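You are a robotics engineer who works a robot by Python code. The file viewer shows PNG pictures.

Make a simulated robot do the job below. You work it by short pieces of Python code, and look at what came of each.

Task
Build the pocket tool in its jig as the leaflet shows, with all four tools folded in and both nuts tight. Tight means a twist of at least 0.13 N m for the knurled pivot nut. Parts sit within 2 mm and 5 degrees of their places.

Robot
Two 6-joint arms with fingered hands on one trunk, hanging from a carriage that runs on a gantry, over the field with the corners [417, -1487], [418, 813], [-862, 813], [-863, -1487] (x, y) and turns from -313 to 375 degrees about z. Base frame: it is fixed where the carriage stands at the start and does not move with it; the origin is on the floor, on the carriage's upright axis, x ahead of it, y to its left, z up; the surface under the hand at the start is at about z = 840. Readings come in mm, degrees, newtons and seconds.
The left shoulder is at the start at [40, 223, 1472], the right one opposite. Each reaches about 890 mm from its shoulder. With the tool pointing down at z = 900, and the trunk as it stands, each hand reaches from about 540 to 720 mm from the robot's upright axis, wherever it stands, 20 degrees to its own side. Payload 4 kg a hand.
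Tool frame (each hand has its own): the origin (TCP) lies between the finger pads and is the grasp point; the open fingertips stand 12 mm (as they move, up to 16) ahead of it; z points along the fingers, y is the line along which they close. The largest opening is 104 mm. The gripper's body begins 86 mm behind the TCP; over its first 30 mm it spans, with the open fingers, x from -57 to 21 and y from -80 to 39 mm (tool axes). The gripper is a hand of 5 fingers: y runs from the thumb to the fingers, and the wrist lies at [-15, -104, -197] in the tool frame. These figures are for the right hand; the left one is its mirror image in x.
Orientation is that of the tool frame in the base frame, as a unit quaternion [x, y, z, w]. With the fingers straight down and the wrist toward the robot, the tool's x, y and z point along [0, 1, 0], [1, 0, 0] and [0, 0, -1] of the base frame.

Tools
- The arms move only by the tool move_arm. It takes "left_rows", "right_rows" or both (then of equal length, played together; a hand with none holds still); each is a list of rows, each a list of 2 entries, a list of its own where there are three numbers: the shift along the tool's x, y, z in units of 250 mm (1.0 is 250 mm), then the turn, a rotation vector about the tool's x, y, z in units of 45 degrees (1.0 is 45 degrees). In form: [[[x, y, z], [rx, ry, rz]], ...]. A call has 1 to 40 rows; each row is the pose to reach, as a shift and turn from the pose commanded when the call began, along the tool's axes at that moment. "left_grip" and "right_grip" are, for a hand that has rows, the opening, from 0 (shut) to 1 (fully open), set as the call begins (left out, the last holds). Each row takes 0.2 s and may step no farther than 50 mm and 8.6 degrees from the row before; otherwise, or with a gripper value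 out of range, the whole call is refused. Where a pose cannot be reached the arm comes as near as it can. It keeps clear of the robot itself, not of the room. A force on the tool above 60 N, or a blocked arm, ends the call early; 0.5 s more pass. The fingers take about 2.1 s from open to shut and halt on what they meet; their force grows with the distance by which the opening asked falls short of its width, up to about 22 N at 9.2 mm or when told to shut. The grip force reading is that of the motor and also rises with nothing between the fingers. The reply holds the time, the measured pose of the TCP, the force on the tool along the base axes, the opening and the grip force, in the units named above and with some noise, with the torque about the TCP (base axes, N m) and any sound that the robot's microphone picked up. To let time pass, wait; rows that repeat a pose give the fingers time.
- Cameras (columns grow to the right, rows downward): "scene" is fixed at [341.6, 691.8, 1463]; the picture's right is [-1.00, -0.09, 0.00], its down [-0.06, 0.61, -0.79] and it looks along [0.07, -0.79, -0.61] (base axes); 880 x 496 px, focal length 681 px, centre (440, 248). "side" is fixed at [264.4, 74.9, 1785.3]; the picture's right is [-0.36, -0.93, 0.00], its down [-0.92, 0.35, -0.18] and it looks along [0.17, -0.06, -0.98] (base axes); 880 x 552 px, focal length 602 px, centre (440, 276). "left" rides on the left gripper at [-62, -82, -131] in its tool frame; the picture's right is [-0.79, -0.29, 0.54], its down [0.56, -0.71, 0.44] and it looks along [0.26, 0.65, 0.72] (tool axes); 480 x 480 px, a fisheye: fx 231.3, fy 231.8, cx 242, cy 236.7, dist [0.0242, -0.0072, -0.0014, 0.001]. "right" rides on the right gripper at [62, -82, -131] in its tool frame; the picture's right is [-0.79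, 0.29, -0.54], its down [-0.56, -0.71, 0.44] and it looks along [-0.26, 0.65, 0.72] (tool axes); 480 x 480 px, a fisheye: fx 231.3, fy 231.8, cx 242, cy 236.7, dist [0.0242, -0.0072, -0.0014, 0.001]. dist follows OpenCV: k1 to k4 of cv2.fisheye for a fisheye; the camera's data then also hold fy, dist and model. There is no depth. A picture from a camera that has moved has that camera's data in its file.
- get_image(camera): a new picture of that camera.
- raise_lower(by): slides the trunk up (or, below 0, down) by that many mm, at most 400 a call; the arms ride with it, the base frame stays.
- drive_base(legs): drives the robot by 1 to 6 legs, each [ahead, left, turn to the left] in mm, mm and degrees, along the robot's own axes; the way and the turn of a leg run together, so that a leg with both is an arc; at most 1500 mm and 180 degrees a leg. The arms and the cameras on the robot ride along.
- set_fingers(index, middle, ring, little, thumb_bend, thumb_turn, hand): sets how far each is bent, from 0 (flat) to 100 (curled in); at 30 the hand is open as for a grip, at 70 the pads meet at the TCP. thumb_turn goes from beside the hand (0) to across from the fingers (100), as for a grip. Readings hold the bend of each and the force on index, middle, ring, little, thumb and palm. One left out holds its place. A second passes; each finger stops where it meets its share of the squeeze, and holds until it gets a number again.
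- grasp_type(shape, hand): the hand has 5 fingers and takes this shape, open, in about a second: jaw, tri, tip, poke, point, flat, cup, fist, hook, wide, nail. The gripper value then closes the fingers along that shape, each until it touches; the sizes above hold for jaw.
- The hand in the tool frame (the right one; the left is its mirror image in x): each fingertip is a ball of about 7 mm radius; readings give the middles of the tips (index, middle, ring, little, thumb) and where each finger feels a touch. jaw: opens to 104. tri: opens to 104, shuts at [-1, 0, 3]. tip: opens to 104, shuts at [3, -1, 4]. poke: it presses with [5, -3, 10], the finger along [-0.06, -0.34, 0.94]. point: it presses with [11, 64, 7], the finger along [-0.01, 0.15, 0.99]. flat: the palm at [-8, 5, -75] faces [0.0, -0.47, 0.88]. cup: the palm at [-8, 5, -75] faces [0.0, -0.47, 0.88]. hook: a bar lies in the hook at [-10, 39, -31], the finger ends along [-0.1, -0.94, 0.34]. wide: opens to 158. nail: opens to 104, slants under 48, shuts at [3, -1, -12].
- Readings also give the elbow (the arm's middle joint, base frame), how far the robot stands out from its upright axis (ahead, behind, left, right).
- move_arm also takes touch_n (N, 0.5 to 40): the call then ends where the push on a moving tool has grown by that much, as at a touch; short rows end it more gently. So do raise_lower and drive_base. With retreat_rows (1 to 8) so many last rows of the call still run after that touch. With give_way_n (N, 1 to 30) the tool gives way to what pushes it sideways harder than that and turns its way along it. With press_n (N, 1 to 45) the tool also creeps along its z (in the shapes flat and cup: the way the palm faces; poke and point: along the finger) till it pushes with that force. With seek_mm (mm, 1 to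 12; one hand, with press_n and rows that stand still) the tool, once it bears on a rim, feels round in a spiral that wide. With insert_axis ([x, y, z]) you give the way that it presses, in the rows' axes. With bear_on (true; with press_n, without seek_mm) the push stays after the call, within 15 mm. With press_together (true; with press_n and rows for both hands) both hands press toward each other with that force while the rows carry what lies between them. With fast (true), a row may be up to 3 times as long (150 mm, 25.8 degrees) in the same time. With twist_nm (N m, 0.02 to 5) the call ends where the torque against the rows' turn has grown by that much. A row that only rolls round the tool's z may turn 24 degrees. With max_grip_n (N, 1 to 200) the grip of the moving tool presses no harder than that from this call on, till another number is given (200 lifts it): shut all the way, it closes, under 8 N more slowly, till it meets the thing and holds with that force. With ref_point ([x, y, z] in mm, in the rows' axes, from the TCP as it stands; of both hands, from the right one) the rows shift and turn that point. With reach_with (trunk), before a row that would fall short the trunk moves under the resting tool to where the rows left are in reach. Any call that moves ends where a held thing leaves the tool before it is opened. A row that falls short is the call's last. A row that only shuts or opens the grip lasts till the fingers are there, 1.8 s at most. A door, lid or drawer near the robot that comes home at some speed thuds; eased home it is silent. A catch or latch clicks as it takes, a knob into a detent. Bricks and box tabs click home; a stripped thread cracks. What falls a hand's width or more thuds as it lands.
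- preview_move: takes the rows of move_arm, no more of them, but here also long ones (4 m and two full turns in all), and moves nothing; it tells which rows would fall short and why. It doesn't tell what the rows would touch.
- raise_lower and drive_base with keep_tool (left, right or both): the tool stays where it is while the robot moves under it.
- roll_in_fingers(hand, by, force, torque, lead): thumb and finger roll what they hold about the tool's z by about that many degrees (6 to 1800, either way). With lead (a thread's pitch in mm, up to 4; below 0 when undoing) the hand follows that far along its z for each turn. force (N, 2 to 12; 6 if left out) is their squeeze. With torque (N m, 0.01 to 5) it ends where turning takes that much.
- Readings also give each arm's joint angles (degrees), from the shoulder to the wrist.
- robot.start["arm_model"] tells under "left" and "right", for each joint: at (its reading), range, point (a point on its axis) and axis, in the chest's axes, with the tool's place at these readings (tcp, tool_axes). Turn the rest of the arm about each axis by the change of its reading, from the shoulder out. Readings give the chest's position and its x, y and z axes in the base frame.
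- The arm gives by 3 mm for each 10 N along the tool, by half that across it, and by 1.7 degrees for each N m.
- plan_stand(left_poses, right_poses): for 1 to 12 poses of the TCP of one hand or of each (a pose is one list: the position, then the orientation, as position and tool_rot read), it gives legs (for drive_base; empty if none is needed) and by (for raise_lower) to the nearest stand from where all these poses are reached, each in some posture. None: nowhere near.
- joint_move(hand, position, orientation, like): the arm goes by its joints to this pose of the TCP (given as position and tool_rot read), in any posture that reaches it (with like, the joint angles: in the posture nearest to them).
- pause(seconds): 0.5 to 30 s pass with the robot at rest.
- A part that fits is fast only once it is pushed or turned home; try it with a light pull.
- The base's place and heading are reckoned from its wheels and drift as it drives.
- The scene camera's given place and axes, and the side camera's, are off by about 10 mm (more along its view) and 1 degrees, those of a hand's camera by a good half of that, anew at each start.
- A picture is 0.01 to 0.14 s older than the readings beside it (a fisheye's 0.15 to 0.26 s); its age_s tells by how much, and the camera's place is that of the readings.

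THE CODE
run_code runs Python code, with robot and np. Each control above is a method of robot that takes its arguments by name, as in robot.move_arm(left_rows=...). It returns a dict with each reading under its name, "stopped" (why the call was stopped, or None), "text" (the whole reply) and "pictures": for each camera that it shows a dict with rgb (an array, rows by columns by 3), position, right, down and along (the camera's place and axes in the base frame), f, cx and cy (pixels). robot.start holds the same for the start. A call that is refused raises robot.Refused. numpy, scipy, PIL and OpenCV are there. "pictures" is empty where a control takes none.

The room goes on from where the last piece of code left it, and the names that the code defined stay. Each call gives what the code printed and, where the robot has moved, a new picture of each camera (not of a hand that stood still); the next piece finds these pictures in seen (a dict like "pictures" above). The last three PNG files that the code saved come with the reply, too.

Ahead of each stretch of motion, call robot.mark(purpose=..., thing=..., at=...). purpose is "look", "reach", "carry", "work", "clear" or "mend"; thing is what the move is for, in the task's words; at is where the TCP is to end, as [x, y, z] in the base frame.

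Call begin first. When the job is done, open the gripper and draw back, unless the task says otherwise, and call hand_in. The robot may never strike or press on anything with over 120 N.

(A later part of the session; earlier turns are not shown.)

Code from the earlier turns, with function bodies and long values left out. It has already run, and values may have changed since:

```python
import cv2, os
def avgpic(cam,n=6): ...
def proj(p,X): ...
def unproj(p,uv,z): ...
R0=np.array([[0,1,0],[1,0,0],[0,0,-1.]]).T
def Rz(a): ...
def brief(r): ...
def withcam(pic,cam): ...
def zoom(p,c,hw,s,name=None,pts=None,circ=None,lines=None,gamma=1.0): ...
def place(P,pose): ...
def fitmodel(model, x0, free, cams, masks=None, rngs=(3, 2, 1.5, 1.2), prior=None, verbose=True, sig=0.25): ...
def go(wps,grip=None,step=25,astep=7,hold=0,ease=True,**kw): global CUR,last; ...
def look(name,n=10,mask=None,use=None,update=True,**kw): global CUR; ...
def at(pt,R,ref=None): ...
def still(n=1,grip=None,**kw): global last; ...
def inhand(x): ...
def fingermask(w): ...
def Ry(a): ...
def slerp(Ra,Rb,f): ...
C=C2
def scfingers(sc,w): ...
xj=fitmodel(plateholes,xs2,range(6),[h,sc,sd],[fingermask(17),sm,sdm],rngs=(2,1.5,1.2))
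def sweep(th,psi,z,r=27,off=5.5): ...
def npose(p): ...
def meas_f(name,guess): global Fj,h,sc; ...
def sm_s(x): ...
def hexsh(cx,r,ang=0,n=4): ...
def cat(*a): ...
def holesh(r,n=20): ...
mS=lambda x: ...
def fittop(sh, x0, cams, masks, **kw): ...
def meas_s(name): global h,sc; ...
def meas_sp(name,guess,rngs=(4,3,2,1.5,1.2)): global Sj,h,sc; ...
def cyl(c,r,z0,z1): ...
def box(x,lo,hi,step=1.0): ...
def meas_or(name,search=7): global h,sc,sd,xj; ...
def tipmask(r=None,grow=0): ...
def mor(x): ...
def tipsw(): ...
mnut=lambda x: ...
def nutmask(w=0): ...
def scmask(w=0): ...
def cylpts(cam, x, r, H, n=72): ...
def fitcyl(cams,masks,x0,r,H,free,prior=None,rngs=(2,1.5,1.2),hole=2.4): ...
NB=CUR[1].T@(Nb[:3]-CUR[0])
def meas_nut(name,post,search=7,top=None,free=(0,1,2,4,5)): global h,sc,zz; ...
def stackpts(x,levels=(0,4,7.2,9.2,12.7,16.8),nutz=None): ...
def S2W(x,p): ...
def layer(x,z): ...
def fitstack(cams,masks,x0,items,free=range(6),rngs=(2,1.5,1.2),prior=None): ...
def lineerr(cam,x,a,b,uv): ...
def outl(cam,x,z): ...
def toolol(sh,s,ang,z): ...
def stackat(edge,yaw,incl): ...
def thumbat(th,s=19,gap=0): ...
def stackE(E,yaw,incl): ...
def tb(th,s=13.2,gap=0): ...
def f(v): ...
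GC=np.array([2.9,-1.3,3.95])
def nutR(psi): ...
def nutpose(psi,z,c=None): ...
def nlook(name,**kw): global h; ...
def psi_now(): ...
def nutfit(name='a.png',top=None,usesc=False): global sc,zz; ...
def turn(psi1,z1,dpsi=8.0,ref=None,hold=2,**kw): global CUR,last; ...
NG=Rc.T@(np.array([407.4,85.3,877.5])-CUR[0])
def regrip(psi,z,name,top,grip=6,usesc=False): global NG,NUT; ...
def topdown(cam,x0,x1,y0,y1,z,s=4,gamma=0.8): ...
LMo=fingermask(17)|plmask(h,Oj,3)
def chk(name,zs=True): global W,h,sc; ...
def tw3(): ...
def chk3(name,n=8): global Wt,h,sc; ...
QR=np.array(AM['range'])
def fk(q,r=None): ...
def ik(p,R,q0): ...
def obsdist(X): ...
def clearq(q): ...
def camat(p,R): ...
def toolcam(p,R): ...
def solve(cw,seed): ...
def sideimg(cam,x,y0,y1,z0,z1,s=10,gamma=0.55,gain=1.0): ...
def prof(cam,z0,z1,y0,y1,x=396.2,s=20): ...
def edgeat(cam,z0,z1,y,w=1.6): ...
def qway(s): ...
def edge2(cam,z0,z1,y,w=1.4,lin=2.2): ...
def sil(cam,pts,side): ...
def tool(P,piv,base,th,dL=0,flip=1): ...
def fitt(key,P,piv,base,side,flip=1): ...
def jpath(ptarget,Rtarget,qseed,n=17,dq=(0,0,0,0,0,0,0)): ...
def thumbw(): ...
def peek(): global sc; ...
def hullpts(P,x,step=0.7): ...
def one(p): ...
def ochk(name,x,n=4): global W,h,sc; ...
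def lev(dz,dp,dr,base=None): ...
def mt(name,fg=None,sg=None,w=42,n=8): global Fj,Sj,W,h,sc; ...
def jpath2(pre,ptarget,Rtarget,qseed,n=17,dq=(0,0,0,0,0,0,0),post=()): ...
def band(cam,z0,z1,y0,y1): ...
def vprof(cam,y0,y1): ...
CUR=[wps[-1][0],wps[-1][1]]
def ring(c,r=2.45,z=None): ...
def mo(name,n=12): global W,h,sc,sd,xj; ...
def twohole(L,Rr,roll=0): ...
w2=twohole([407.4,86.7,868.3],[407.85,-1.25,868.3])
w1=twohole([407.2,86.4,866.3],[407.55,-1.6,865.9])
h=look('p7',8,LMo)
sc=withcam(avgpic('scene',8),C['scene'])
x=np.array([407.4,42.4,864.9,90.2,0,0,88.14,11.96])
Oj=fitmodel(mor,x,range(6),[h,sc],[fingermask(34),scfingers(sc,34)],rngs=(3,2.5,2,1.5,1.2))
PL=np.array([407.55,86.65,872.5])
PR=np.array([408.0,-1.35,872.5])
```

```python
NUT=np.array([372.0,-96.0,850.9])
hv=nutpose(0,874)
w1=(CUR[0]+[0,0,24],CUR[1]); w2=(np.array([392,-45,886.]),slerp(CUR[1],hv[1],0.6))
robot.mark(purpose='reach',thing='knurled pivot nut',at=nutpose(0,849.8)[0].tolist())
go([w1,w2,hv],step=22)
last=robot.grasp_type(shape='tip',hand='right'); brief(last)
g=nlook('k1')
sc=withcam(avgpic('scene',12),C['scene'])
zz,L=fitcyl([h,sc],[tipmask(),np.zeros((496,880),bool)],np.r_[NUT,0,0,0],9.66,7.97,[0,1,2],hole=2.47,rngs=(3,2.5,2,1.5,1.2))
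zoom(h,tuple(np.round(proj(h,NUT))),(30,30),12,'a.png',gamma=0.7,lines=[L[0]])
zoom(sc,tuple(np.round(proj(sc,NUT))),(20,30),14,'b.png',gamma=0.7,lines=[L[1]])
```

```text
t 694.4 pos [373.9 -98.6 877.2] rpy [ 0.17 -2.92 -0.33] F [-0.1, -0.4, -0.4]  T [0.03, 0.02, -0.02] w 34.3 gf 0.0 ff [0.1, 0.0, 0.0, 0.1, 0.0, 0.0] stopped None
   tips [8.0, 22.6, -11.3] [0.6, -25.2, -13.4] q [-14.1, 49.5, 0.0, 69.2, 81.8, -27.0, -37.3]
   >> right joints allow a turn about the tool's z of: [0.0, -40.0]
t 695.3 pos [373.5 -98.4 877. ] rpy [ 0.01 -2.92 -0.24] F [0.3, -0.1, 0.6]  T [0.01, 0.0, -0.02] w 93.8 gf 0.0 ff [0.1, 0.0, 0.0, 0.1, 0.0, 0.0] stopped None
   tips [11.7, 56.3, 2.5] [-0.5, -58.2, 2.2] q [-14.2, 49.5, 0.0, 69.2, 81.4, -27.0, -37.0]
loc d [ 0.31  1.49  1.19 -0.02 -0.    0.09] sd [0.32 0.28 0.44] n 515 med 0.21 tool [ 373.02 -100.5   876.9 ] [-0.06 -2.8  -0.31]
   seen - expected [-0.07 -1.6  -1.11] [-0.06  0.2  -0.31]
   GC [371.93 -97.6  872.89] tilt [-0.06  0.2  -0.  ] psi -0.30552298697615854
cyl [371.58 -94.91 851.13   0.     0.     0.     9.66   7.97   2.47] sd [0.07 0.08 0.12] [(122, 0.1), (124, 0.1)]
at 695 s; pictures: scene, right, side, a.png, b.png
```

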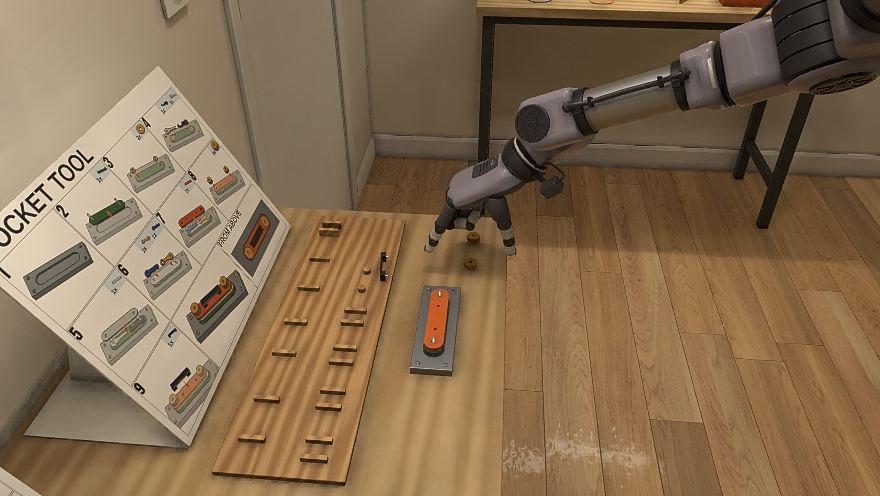

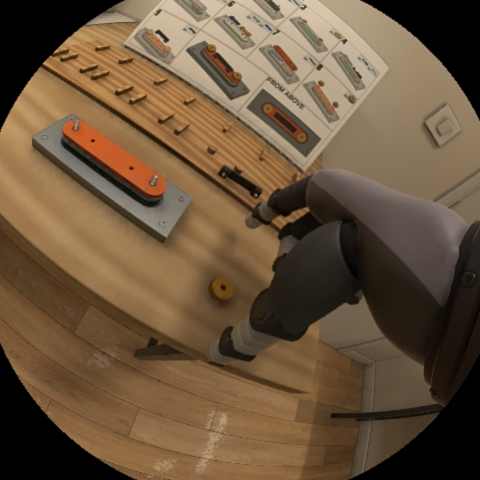

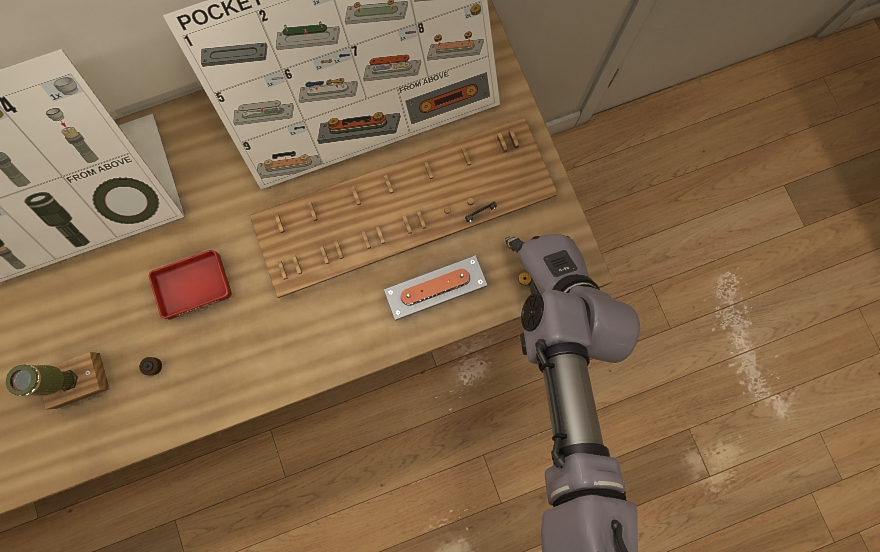

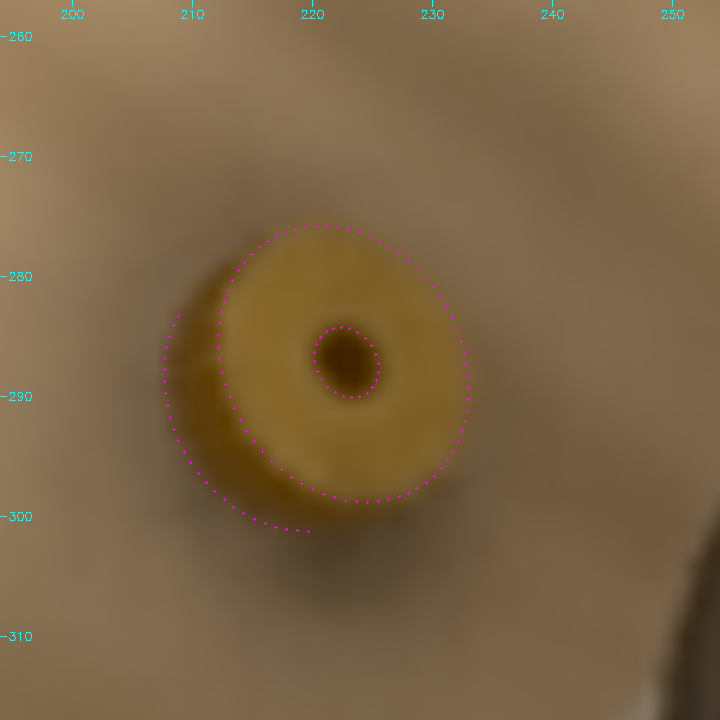

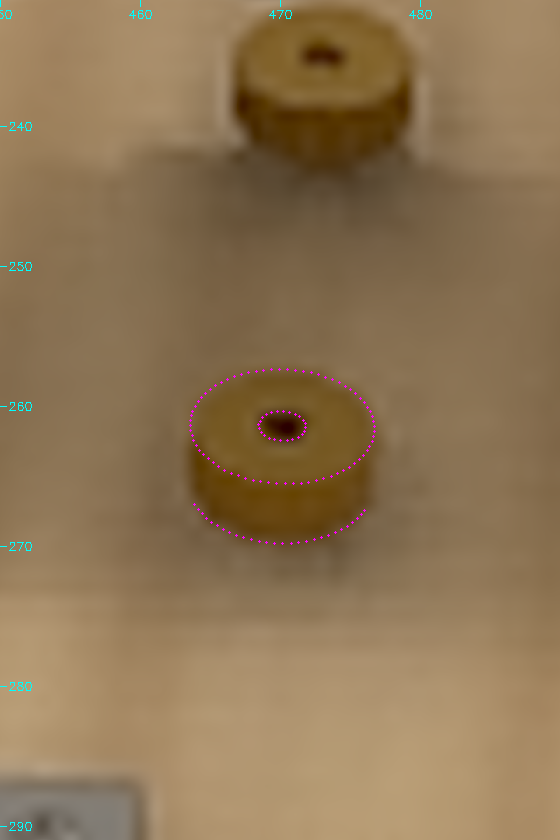

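```python
NUT=zz[:3].copy()
go([nutpose(0,857)],grip=30/104,step=3.2)
go([nutpose(0,849.0)],step=3,hold=2,touch_n=2)
g=nlook('k2'); nutfit('a.png',top=851.1); print('err',zz[:2]-g[:2],tipsw())
```

```text
t 697.3 pos [372.3 -95.6 863. ] rpy [-0.09 -2.84  0.16] F [0.0, 0.9, -0.4]  T [0.01, 0.01, 0.0] w 31.4 gf 0.1 ff [0.0, 0.1, 0.0, 0.1, 0.0, 0.0] stopped None
   tips [6.9, 19.1, 3.1] [-0.1, -22.1, 2.2] q [-11.7, 47.5, 0.0, 65.9, 83.0, -27.9, -41.9]
   >> right joints allow a turn about the tool's z of: [0.0, -30.0]
t 698.6 pos [371.5 -95.9 852.8] rpy [-0.09 -2.84  0.16] F [0.1, 1.1, 0.7] [-0.43, -0.18, 1.01] T [-0.01, 0.0, 0.03] w 29.2 gf 0.1 ff [0.1, 0.1, 0.0, 0.0, 0.3, 0.0] stopped None
   tips [7.2, 20.9, 4.1] [0.2, -23.6, 3.5] q [-9.8, 46.3, 0.0, 63.0, 84.4, -28.4, -45.4]
   >> right joints allow a turn about the tool's z of: [0.0, -30.0]
loc d [ 1.92  0.24  2.15 -0.1  -0.11 -0.01] sd [0.26 0.23 0.37] n 429 med 0.16 tool [373.58 -97.59 853.27] [-0.04 -2.85  0.26]
   seen - expected [0.91 0.21 0.26] [-0.04  0.15  0.26]
   GC [372.46 -94.7  849.26] tilt [-0.04  0.15 -0.  ] psi 0.2569822880684911
cyl [371.78 -94.85 851.1    0.     0.     0.     9.66   7.97   2.47] sd [0.06 0.06] [(114, 0.16)]
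err [-0.68 -0.14] [array([395.62, -90.3 , 850.26]), array([351.18, -97.5 , 848.65])]
at 699 s; pictures: scene, right, side, a.png
```

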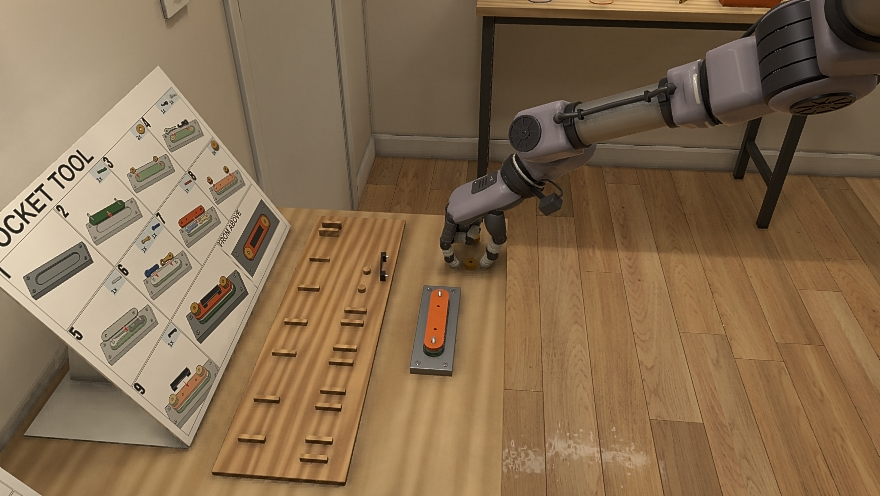

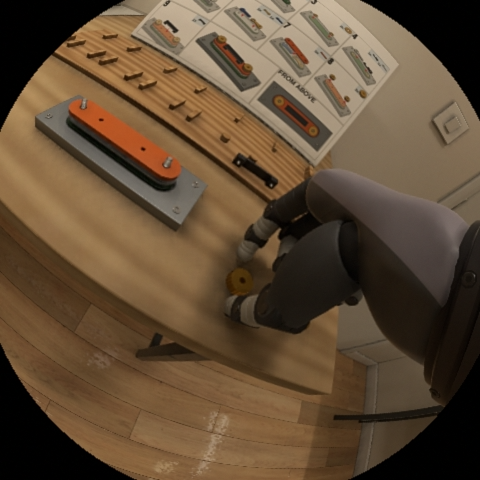

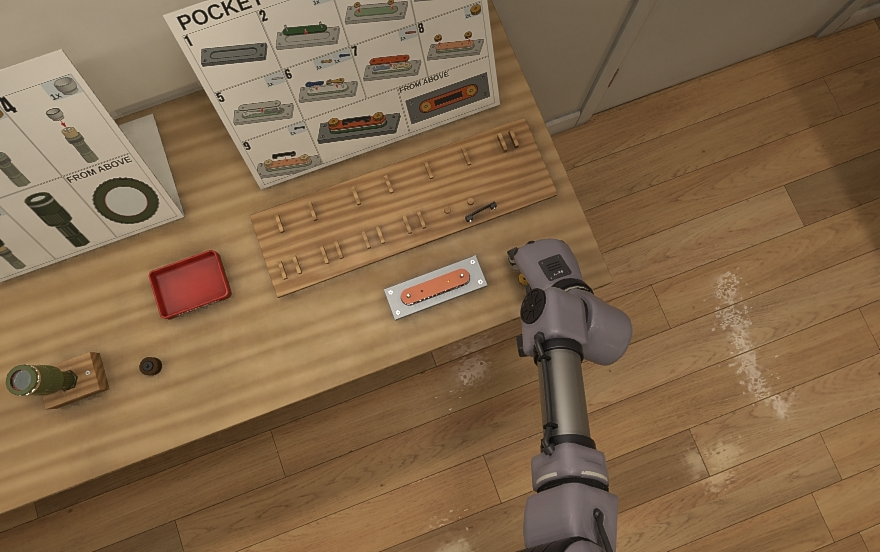

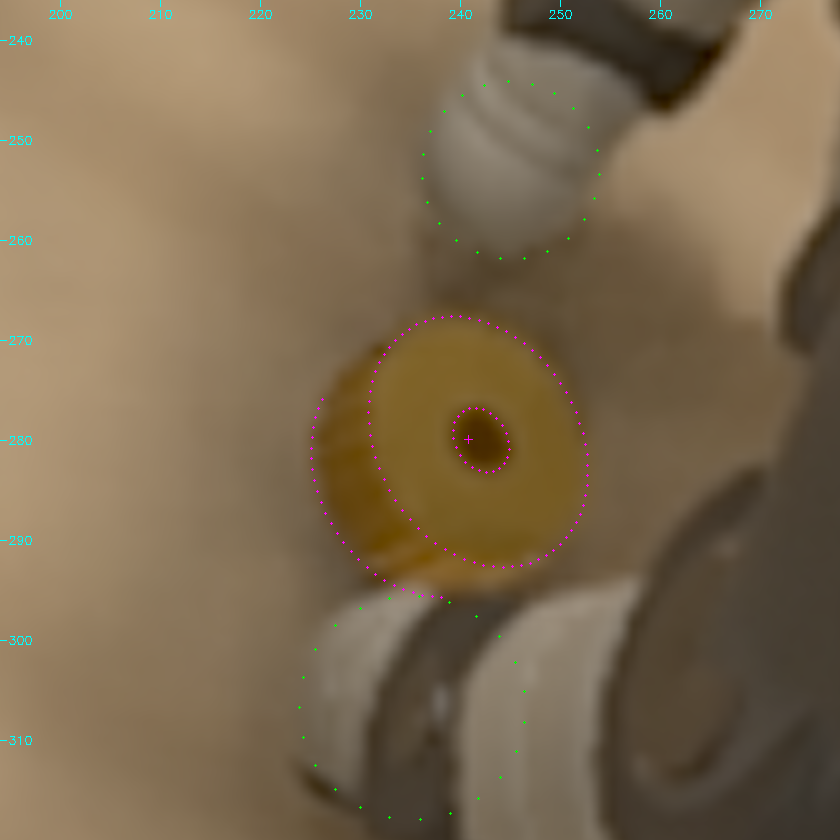

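```python
still(5,grip=0.0,max_grip_n=6,press_n=2)
g=nlook('k3'); nutfit('a.png',top=851.1); print('err',zz[:2]-g[:2],tipsw())
```

```text
t 701.0 pos [373.3 -94.9 851.8] rpy [-0.09 -2.84  0.16] F [-0.2, 0.4, 2.3] [-0.25, 0.46, 1.81] T [0.02, -0.01, 0.0] w 16.5 gf 5.8 ff [5.7, 0.0, 0.1, 0.0, 6.9, 0.1] stopped None
   tips [7.5, 13.7, 4.2] [-0.5, -14.3, 3.1] q [-9.5, 46.1, 0.0, 62.5, 84.6, -28.6, -46.0]
   >> right joints allow a turn about the tool's z of: [0.0, -30.0]
   touch [[4.9, 9.8, 2.6], None, None, None, [1.2, -10.2, 4.9]]
loc d [ 0.42  1.03  1.1  -0.06 -0.02 -0.01] sd [0.26 0.24 0.38] n 435 med 0.15 tool [373.53 -97.26 852.24] [-0.   -2.91  0.22]
   seen - expected [-0.05  0.34 -1.03] [ 0.04 -0.06 -0.03]
   GC [372.42 -94.36 848.23] tilt [-0.    0.09 -0.  ] psi 0.22234114846189018
cyl [374.3  -95.42 851.1    0.     0.     0.     9.66   7.97   2.47] sd [0.08 0.06] [(80, 0.15)]
err [ 1.88 -1.06] [array([388.39, -89.7 , 848.79]), array([360.4 , -97.81, 848.47])]
at 701 s; pictures: scene, right, side, a.png
```

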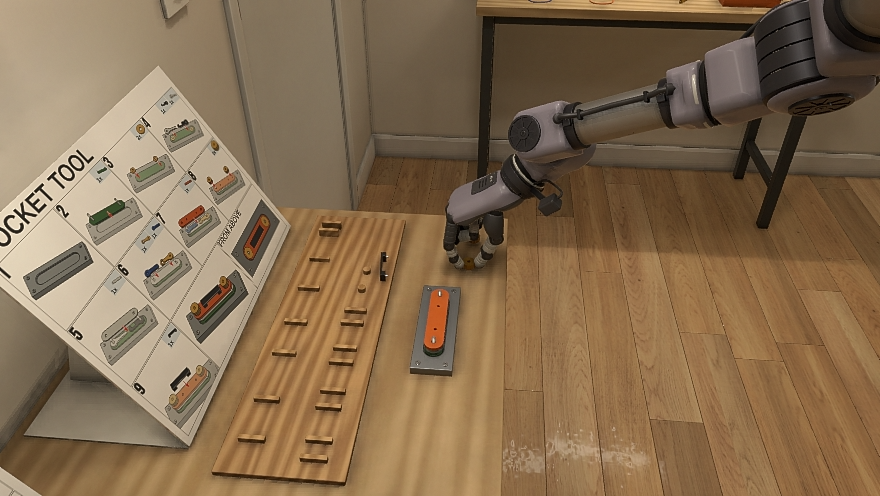

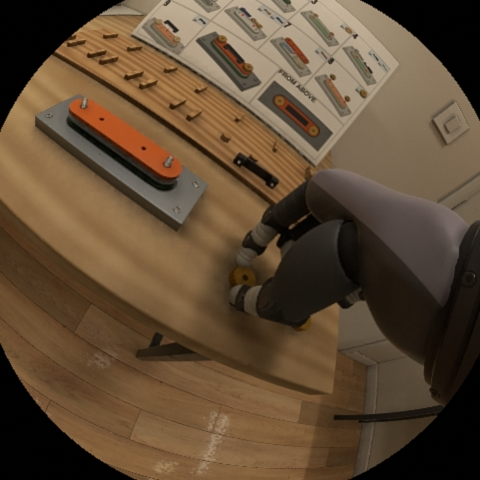

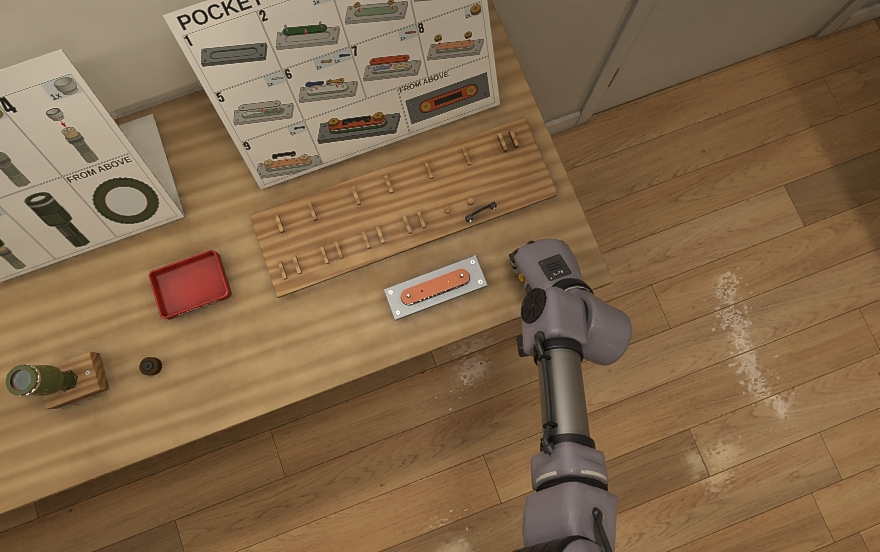

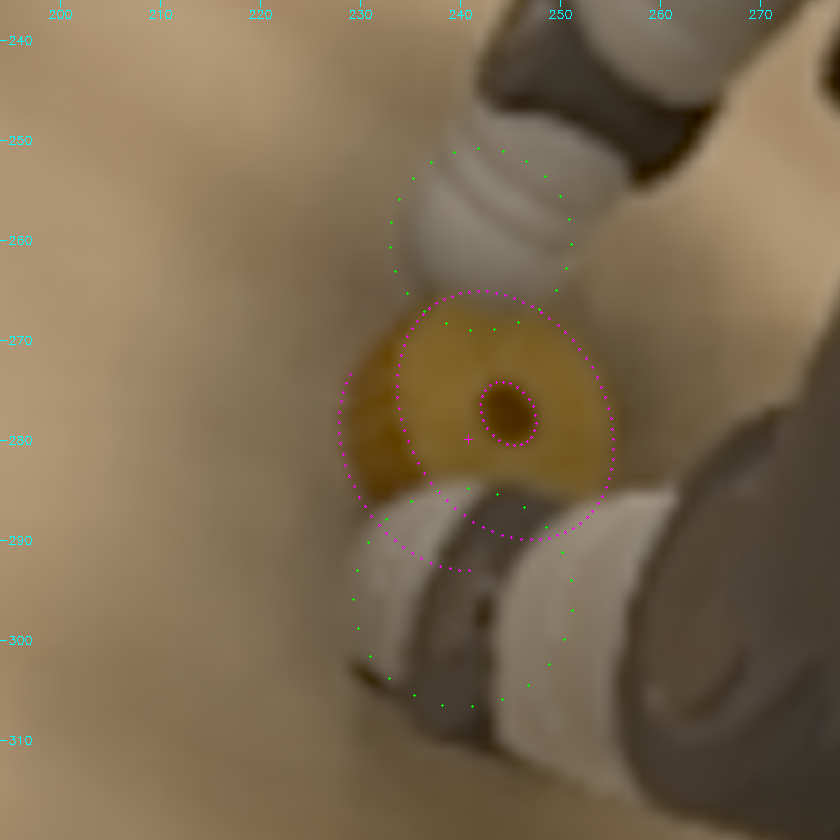

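```python
NTOP=CUR[1].T@(zz[:3]-CUR[0]); NAX=CUR[1].T@[0,0,1]; print(NTOP,NAX)
def npz(psi,top,c): return at([c[0],c[1],top],nutR(psi),ref=NTOP)
w1=npz(0,862,zz); w2=npz(12,884,(380,-70)); w3=npz(42,891,(403,-12)); w4=npz(50,885.5,PR)
robot.mark(purpose='carry',thing='knurled pivot nut',at=w4[0].tolist())
go([w1,w2,w3,w4],step=16,astep=7,hold=2)
def mn(name,post,free=(0,1,2,4,5),n=12):
    global h,sc,zz
    nm=np.zeros((480,480),np.uint8); cv2.circle(nm,(241,278),19,1,-1)
    h=look(name,n,tipmask()|(nm>0)); sc=withcam(avgpic('scene',n),C['scene'])
    x=np.r_[CUR[0]+CUR[1]@NTOP,0,0,0]; print('expected',x[:3])
    zz,L=fitcyl([h,sc],[nutmask(),scmask()],x,9.66,7.97,list(free),hole=2.47,rngs=(2.5,2,1.5,1.2))
    ti,tt=tipsw(); print('tips',ti,tt)
    zoom(h,(236,278),(38,32),11,'a.png',gamma=0.6,lines=[L[0],place(mor(Oj)[0],Oj)],pts=[post])
    zoom(sc,tuple(proj(sc,post+[0,0,3])),(24,22),16,'b.png',gamma=0.7,lines=[L[1],place(mor(Oj)[0],Oj)],pts=[post])
mn('k4',PR)
```

```text
[1.83 0.72 1.18] [ 0.    0.05 -1.  ]
t 704.1 pos [408.2  -0.2 885.2] rpy [-0.05 -3.19 49.76] F [0.5, -0.4, 0.3] [-0.03, -0.3, 0.31] T [0.02, 0.01, 0.04] w 0.0 gf 0.0 ff [0.1, 0.1, 0.1, 0.0, 0.1, 0.0] stopped stopped in row 12 (right hand): the held thing left the tool; the commanded pose is now the measured one
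   tips [6.1, 6.9, 5.5] [-0.1, -7.4, 2.7] q [3.3, 44.1, 0.0, 61.2, 89.1, -64.7, -86.9]
   >> right joints allow a turn about the tool's z of: [230.0, -30.0]
   >> stopped in row 12 (right hand): the held thing left the tool; the commanded pose is now the measured one
loc d [ 0.43  0.33 -0.74 -0.05 -0.07 -0.  ] sd [0.3  0.37 0.26] n 426 med 0.26 tool [408.64  -1.67 885.51] [-0.14 -3.18 49.71]
   seen - expected [-0.26  1.45 -1.13] [ 0.05 -0.22 -0.29]
expected [407.75   0.11 884.37]
cyl [409.27  -1.75 886.04   0.   -14.71  29.56   9.66   7.97   2.47] sd [1.41 0.81 2.08 3.1  7.19] [(7, 0.05), (15, 0.06)]
tips [409.29   8.52 880.44] [404.68  -6.5  882.46]
at 704 s; pictures: scene, right, side, a.png, b.png
```

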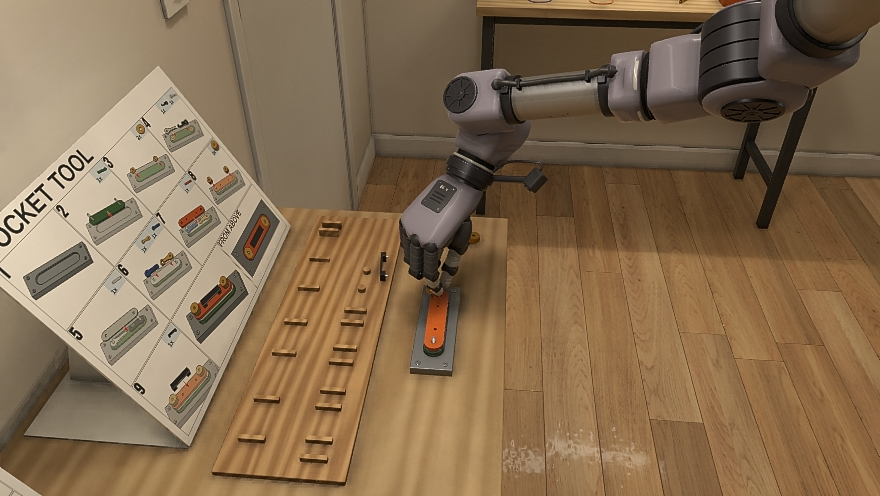

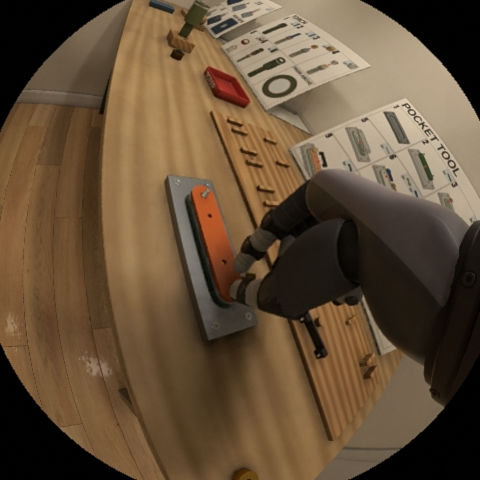

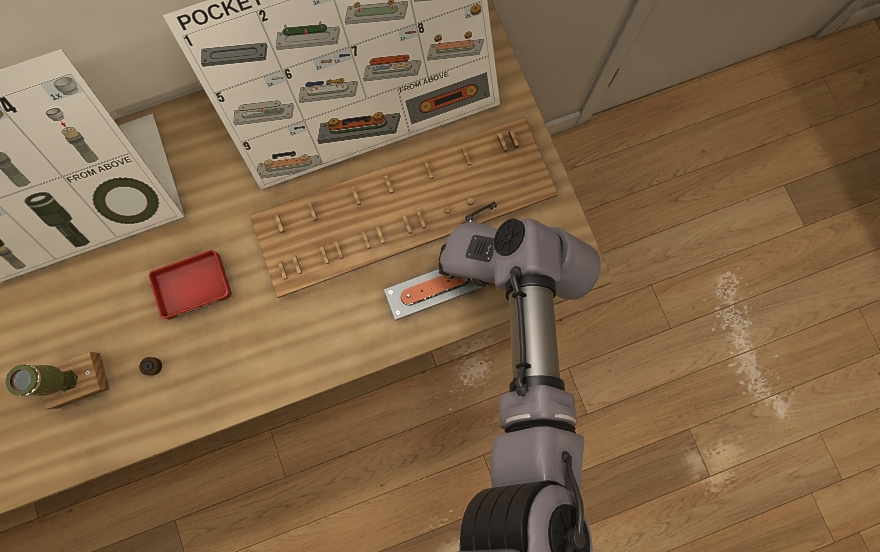

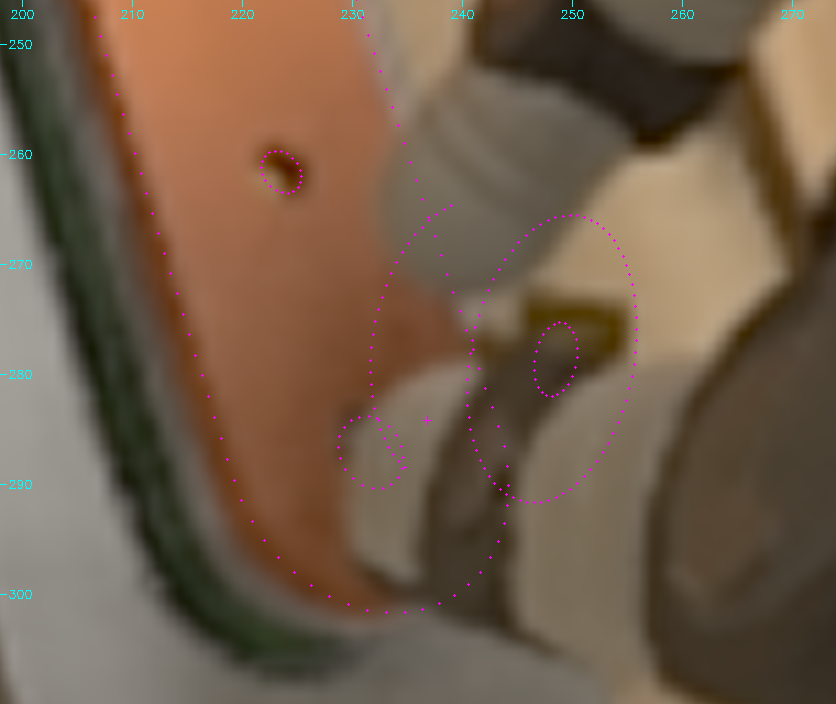

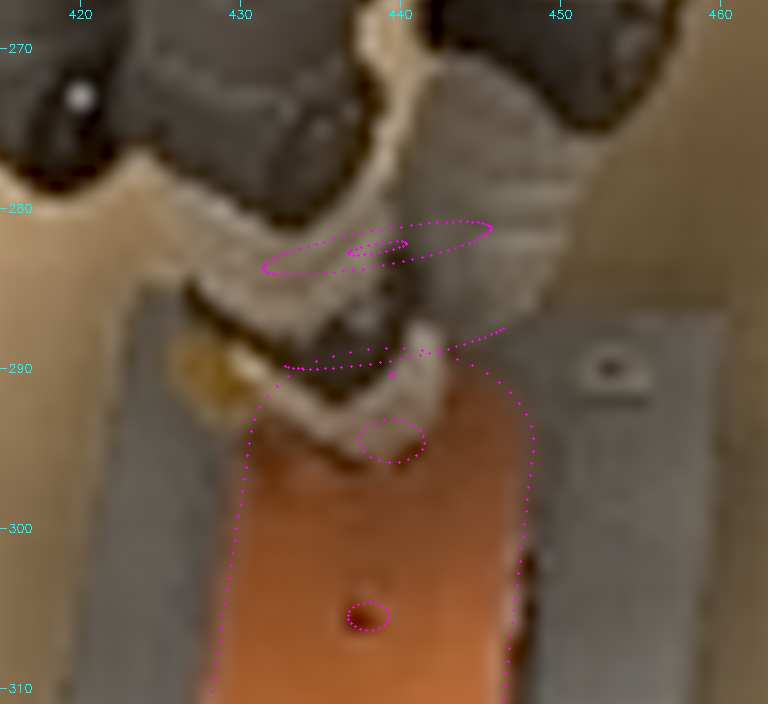

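```python
print(last['text'][-600:])
hp=withcam(avgpic('right',16),h); sc=withcam(avgpic('scene',16),C['scene']); sd=withcam(avgpic('side',16),C['side'])
zoom(hp,(250,295),(75,65),6,'a.png',gamma=0.6)
zoom(sc,(437,285),(50,45),9,'b.png',gamma=0.7)
zoom(sd,(470,270),(70,50),7,'c.png',gamma=0.9)
for z in (850,855,860,870): print(z,unproj(sc,(428,290),z),unproj(hp,(250,277),z))
```

```text
.1, 6.9, 5.5], [-9.6, -4.6, -46.2], [-25.6, -6.3, -55.2], [-42.0, -9.6, -62.1], [-0.1, -7.4, 2.7]]
right_joint angles: [3.3, 44.1, 0.0, 61.2, 89.1, -64.7, -86.9]
right_elbow: [109.3, 67.8, 1228.4]
right joints allow a turn about the tool's z of: [230.0, -30.0]
trunk travel left (down, up): [-725.0, 75.0]
robot x, y, heading: [28.8, 527.2, -0.3]
stands out: [642.0, 94.0, 371.0, 683.0]
chest position: [31.1, 528.8, 1471.8]
chest axes: [[1.0, -0.0097, 0.0], [0.0097, 1.0, 0.0], [0.0, 0.0, 1.0]]
stopped in row 12 (right hand): the held thing left the tool; the commanded pose is now the measured one
850 [426.51 -26.62 850.  ] [443.51   7.69 850.  ]
855 [425.84 -20.87 855.  ] [439.02   6.52 855.  ]
860 [425.17 -15.13 860.  ] [434.54   5.35 860.  ]
870 [423.83  -3.64 870.  ] [425.58   3.02 870.  ]
at 704 s; pictures: a.png, b.png, c.png
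```

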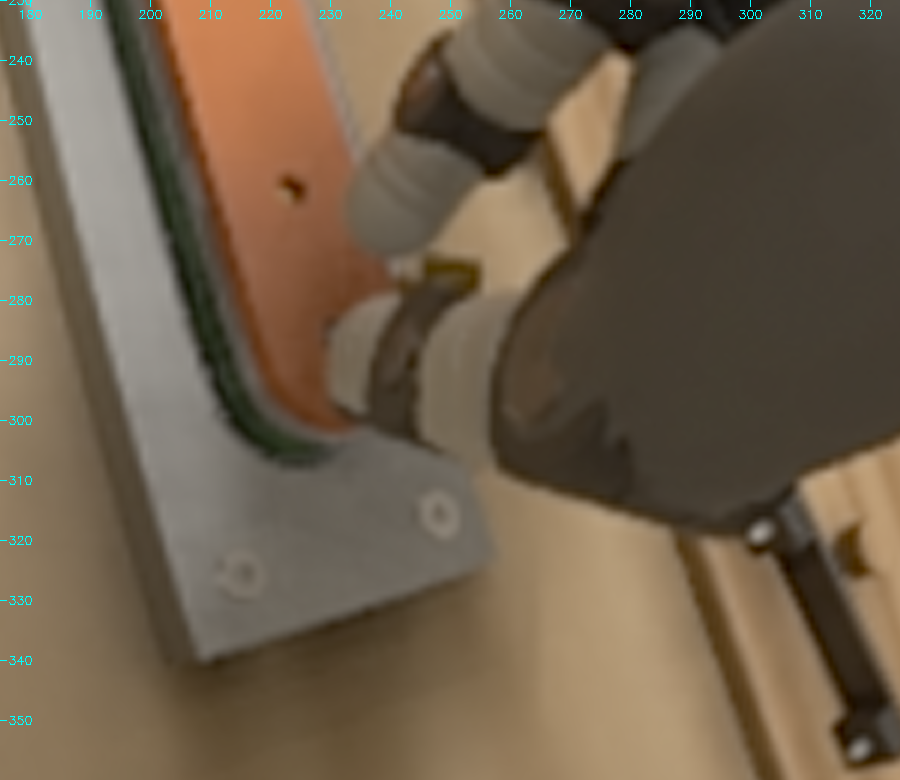

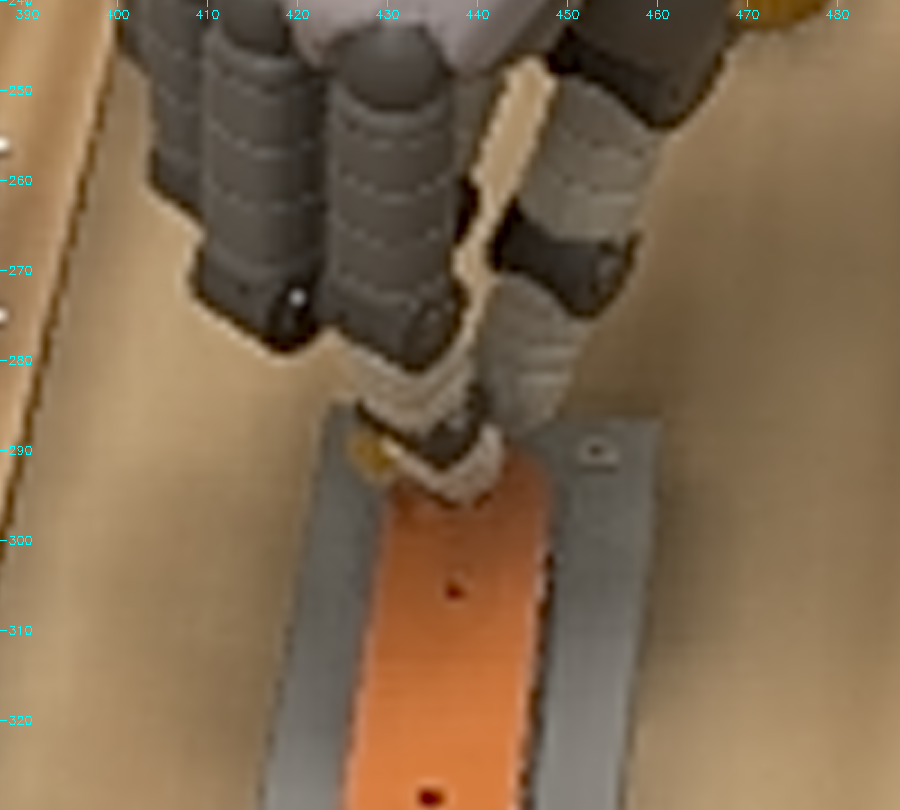

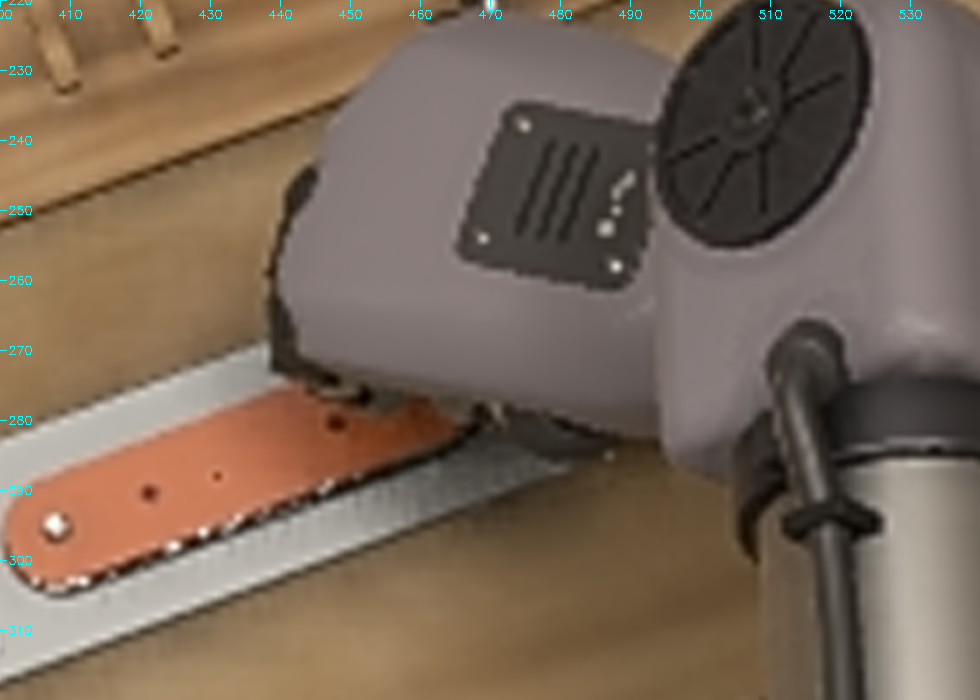

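```python
w1=(CUR[0]+[0,0,14],CUR[1]); w2=nutpose(15,908,(412,-8))
robot.mark(purpose='mend',thing='knurled pivot nut',at=w2[0].tolist())
go([w1,w2],step=7,astep=7,hold=2)
h=look('k5',12,tipmask()); sc=withcam(avgpic('scene',16),C['scene']); sd=withcam(avgpic('side',16),C['side'])
zoom(h,tuple(np.round(proj(h,np.array([420,0,865.])))),(50,45),9,'a.png',gamma=0.6,lines=[place(mor(Oj)[0],Oj)],pts=[PR])
zoom(sc,(433,295),(30,28),14,'b.png',gamma=0.7,lines=[place(mor(Oj)[0],Oj)],pts=[PR])
```

```text
t 706.3 pos [412.8 -10.4 910.5] rpy [ 0.26 -2.98 15.2 ] F [0.4, -0.7, -0.3] [-0.24, -0.44, 0.14] T [-0.02, -0.01, 0.02] w 0.0 gf 5.7 ff [0.0, 0.0, 0.0, 0.1, 0.0, 0.0] stopped None
   tips [6.0, 3.3, 4.1] [-0.4, -4.5, 2.1] q [-15.1, 48.2, 0.0, 84.6, 72.1, -35.4, -34.2]
   >> right joints allow a turn about the tool's z of: [210.0, -80.0]
loc d [-0.48 -0.04  1.24 -0.01 -0.05 -0.08] sd [0.38 0.34 0.21] n 496 med 0.15 tool [413.39 -10.04 910.93] [ 0.21 -2.87 15.18]
   seen - expected [-0.41  0.48 -1.08] [0.17 0.18 0.19]
at 706 s; pictures: scene, right, side, a.png, b.png
```

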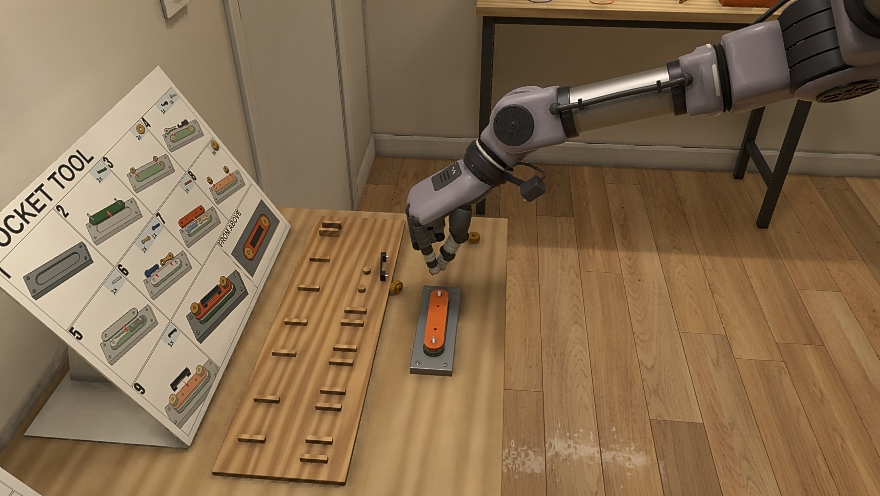

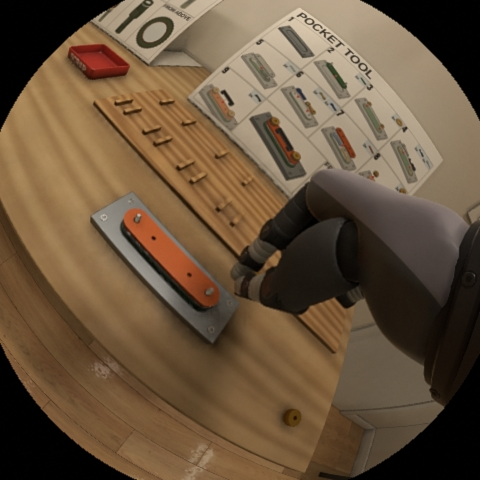

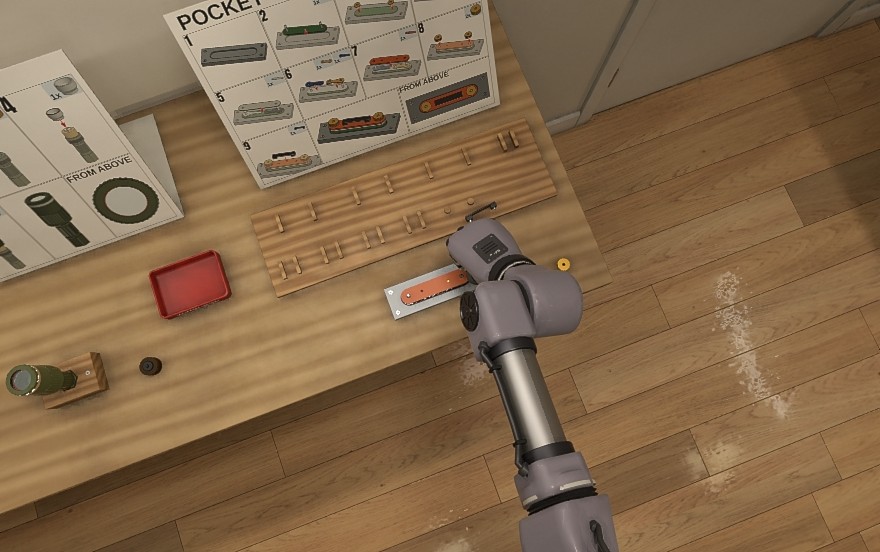

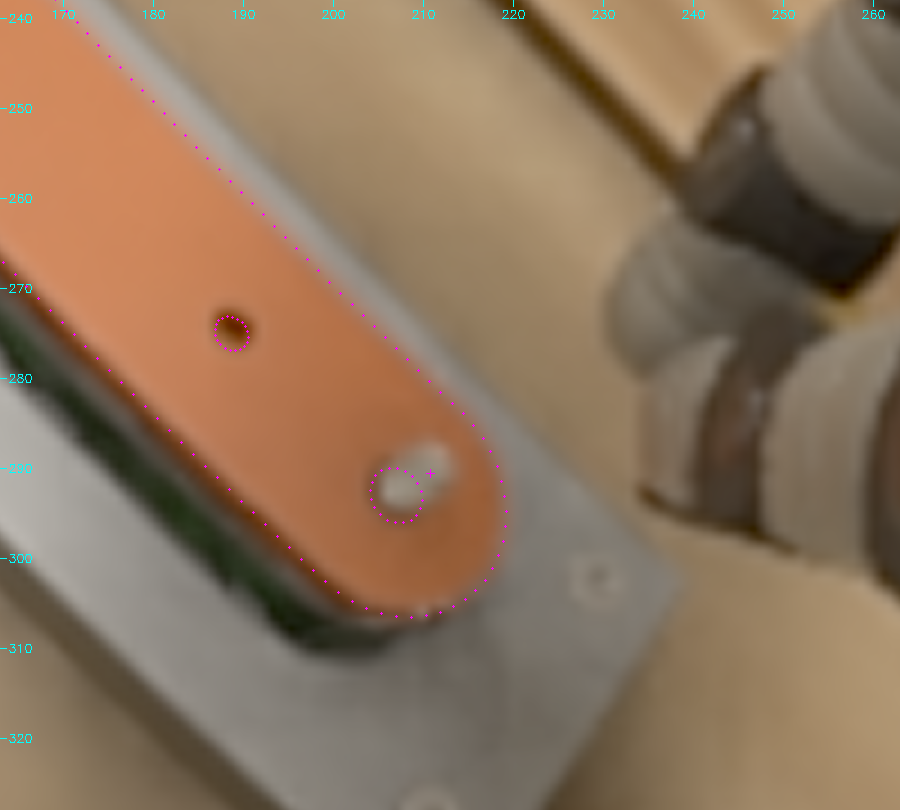

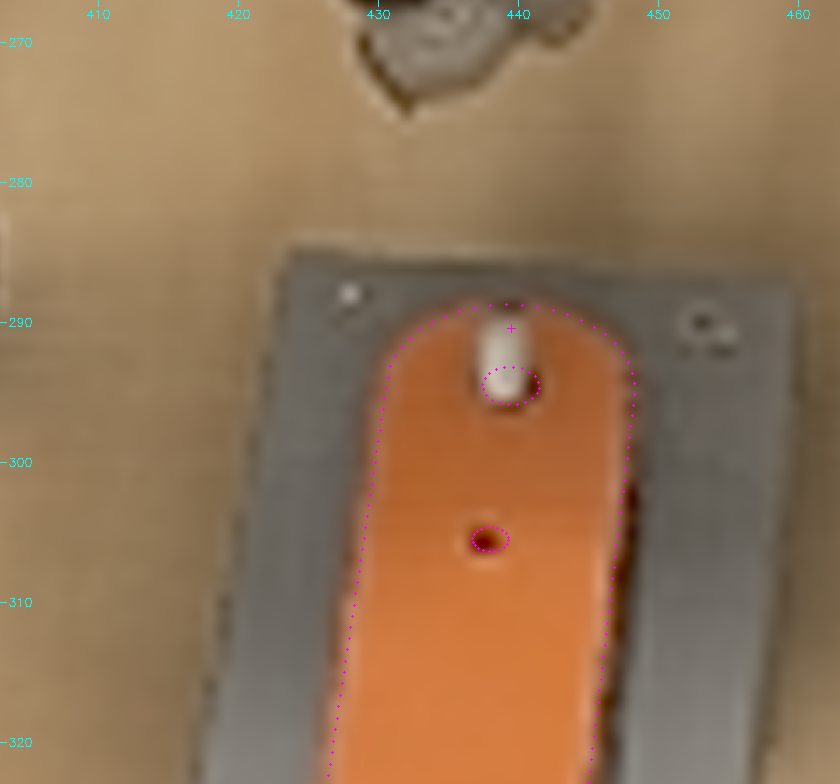

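```python
sc=withcam(avgpic('scene',40),C['scene'])
zoom(sc,(394,286),(16,16),28,'b.png',gamma=0.7)
for z in (845,850.4,855): print(z,unproj(sc,(396,288),z))
```

```text
845 [472.68 -32.43 845.  ]
850.4 [471.57 -26.22 850.4 ]
855 [470.62 -20.94 855.  ]
at 706 s; pictures: b.png
```

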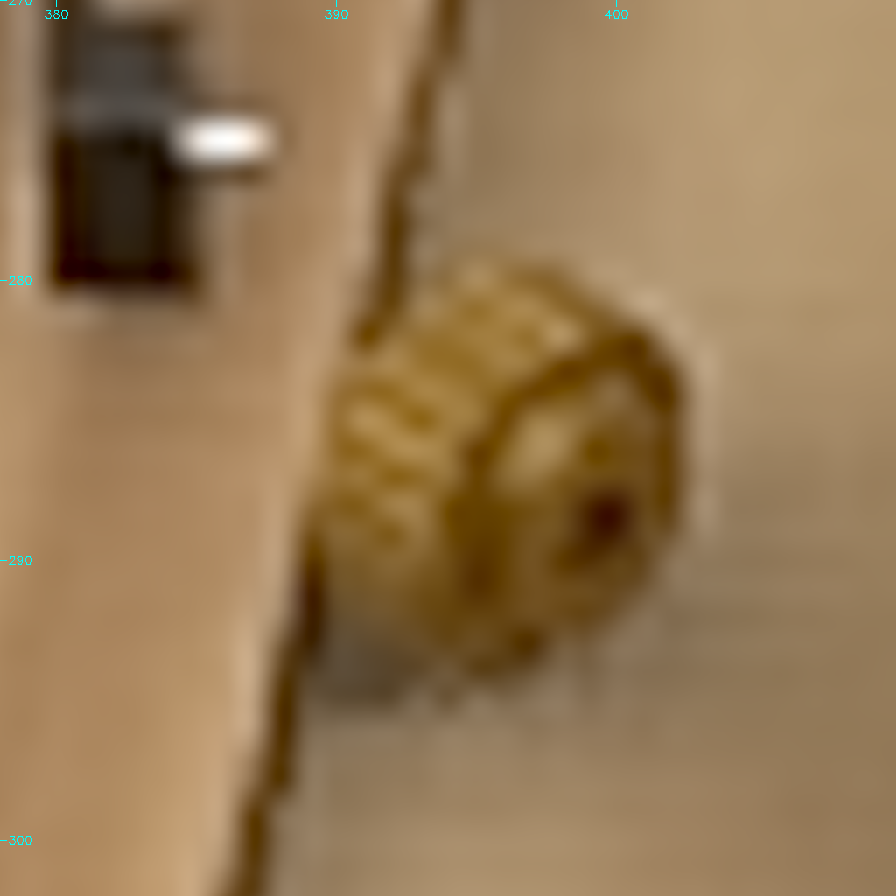

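```python
av=np.array([-0.82,0.57,0]); fc=np.array([475.5,-31,850.4])
Rt=Rz(-35)@Ry(4)@R0; IB=np.array([7.4,23.9,4.0])
st=fc-av*9.5+[0,0,11.6]
w0=at(st+[-25,15,36],slerp(CUR[1],Rt,0.6),ref=IB); w1=at(st+[0,0,11],Rt,ref=IB)
print(w1[0], w1[0]+Rt@[0,-25,3])
robot.mark(purpose='mend',thing='knurled pivot nut',at=at(st,Rt,ref=IB)[0].tolist())
go([w0,w1],grip=34/104,step=16,hold=2)
h=look('k6',10,tipmask()); sc=withcam(avgpic('scene',16),C['scene']); W=tipsw(); print(W)
def nutlines(c,a):
    a=np.array(a,float); u=np.cross(a,[0,0,1.]); u=u/np.linalg.norm(u) if np.linalg.norm(u)>0.01 else np.array([1.,0,0]); v=np.cross(a,u); t=np.linspace(0,2*np.pi,40)
    cir=lambda c,r:c+r*(np.cos(t)[:,None]*u+np.sin(t)[:,None]*v)
    return [cir(c,9.66),cir(c+8*a,9.66),cir(c+10.4*a,2.4)]
zoom(h,tuple(np.round(proj(h,fc))),(40,36),11,'a.png',gamma=0.6,lines=nutlines(fc,av),circ=[(st,7)])
zoom(sc,(394,282),(26,24),16,'b.png',gamma=0.7,lines=nutlines(fc,av),circ=[(st,7)])
```

```text
[459.74 -28.96 878.66] [439.14 -14.54 877.41]
t 708.6 pos [460.  -27.5 880.3] rpy [  0.22   4.15 -34.91] F [0.2, -1.0, -0.2] [-0.29, 0.25, -0.03] T [-0.01, -0.01, -0.03] w 32.1 gf 0.1 ff [0.0, 0.0, 0.1, 0.0, 0.1, 0.0] stopped None
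   tips [7.8, 24.0, 4.6] [-0.2, -24.6, 2.9] q [0.3, 29.6, 0.0, 71.6, 12.2, -45.4, 34.8]
   >> right joints allow a turn about the tool's z of: [90.0, -70.0]
loc d [-0.73 -0.76  0.86  0.12 -0.01  0.  ] sd [0.31 0.23 0.19] n 419 med 0.15 tool [460.29 -28.54 880.3 ] [ -0.02   4.28 -34.94]
   seen - expected [0.54 0.43 1.64] [0.14 0.25 0.06]
[array([484.91, -36.23, 873.84]), array([440.7 , -15.1 , 879.17])]
at 709 s; pictures: scene, right, side, a.png, b.png
```

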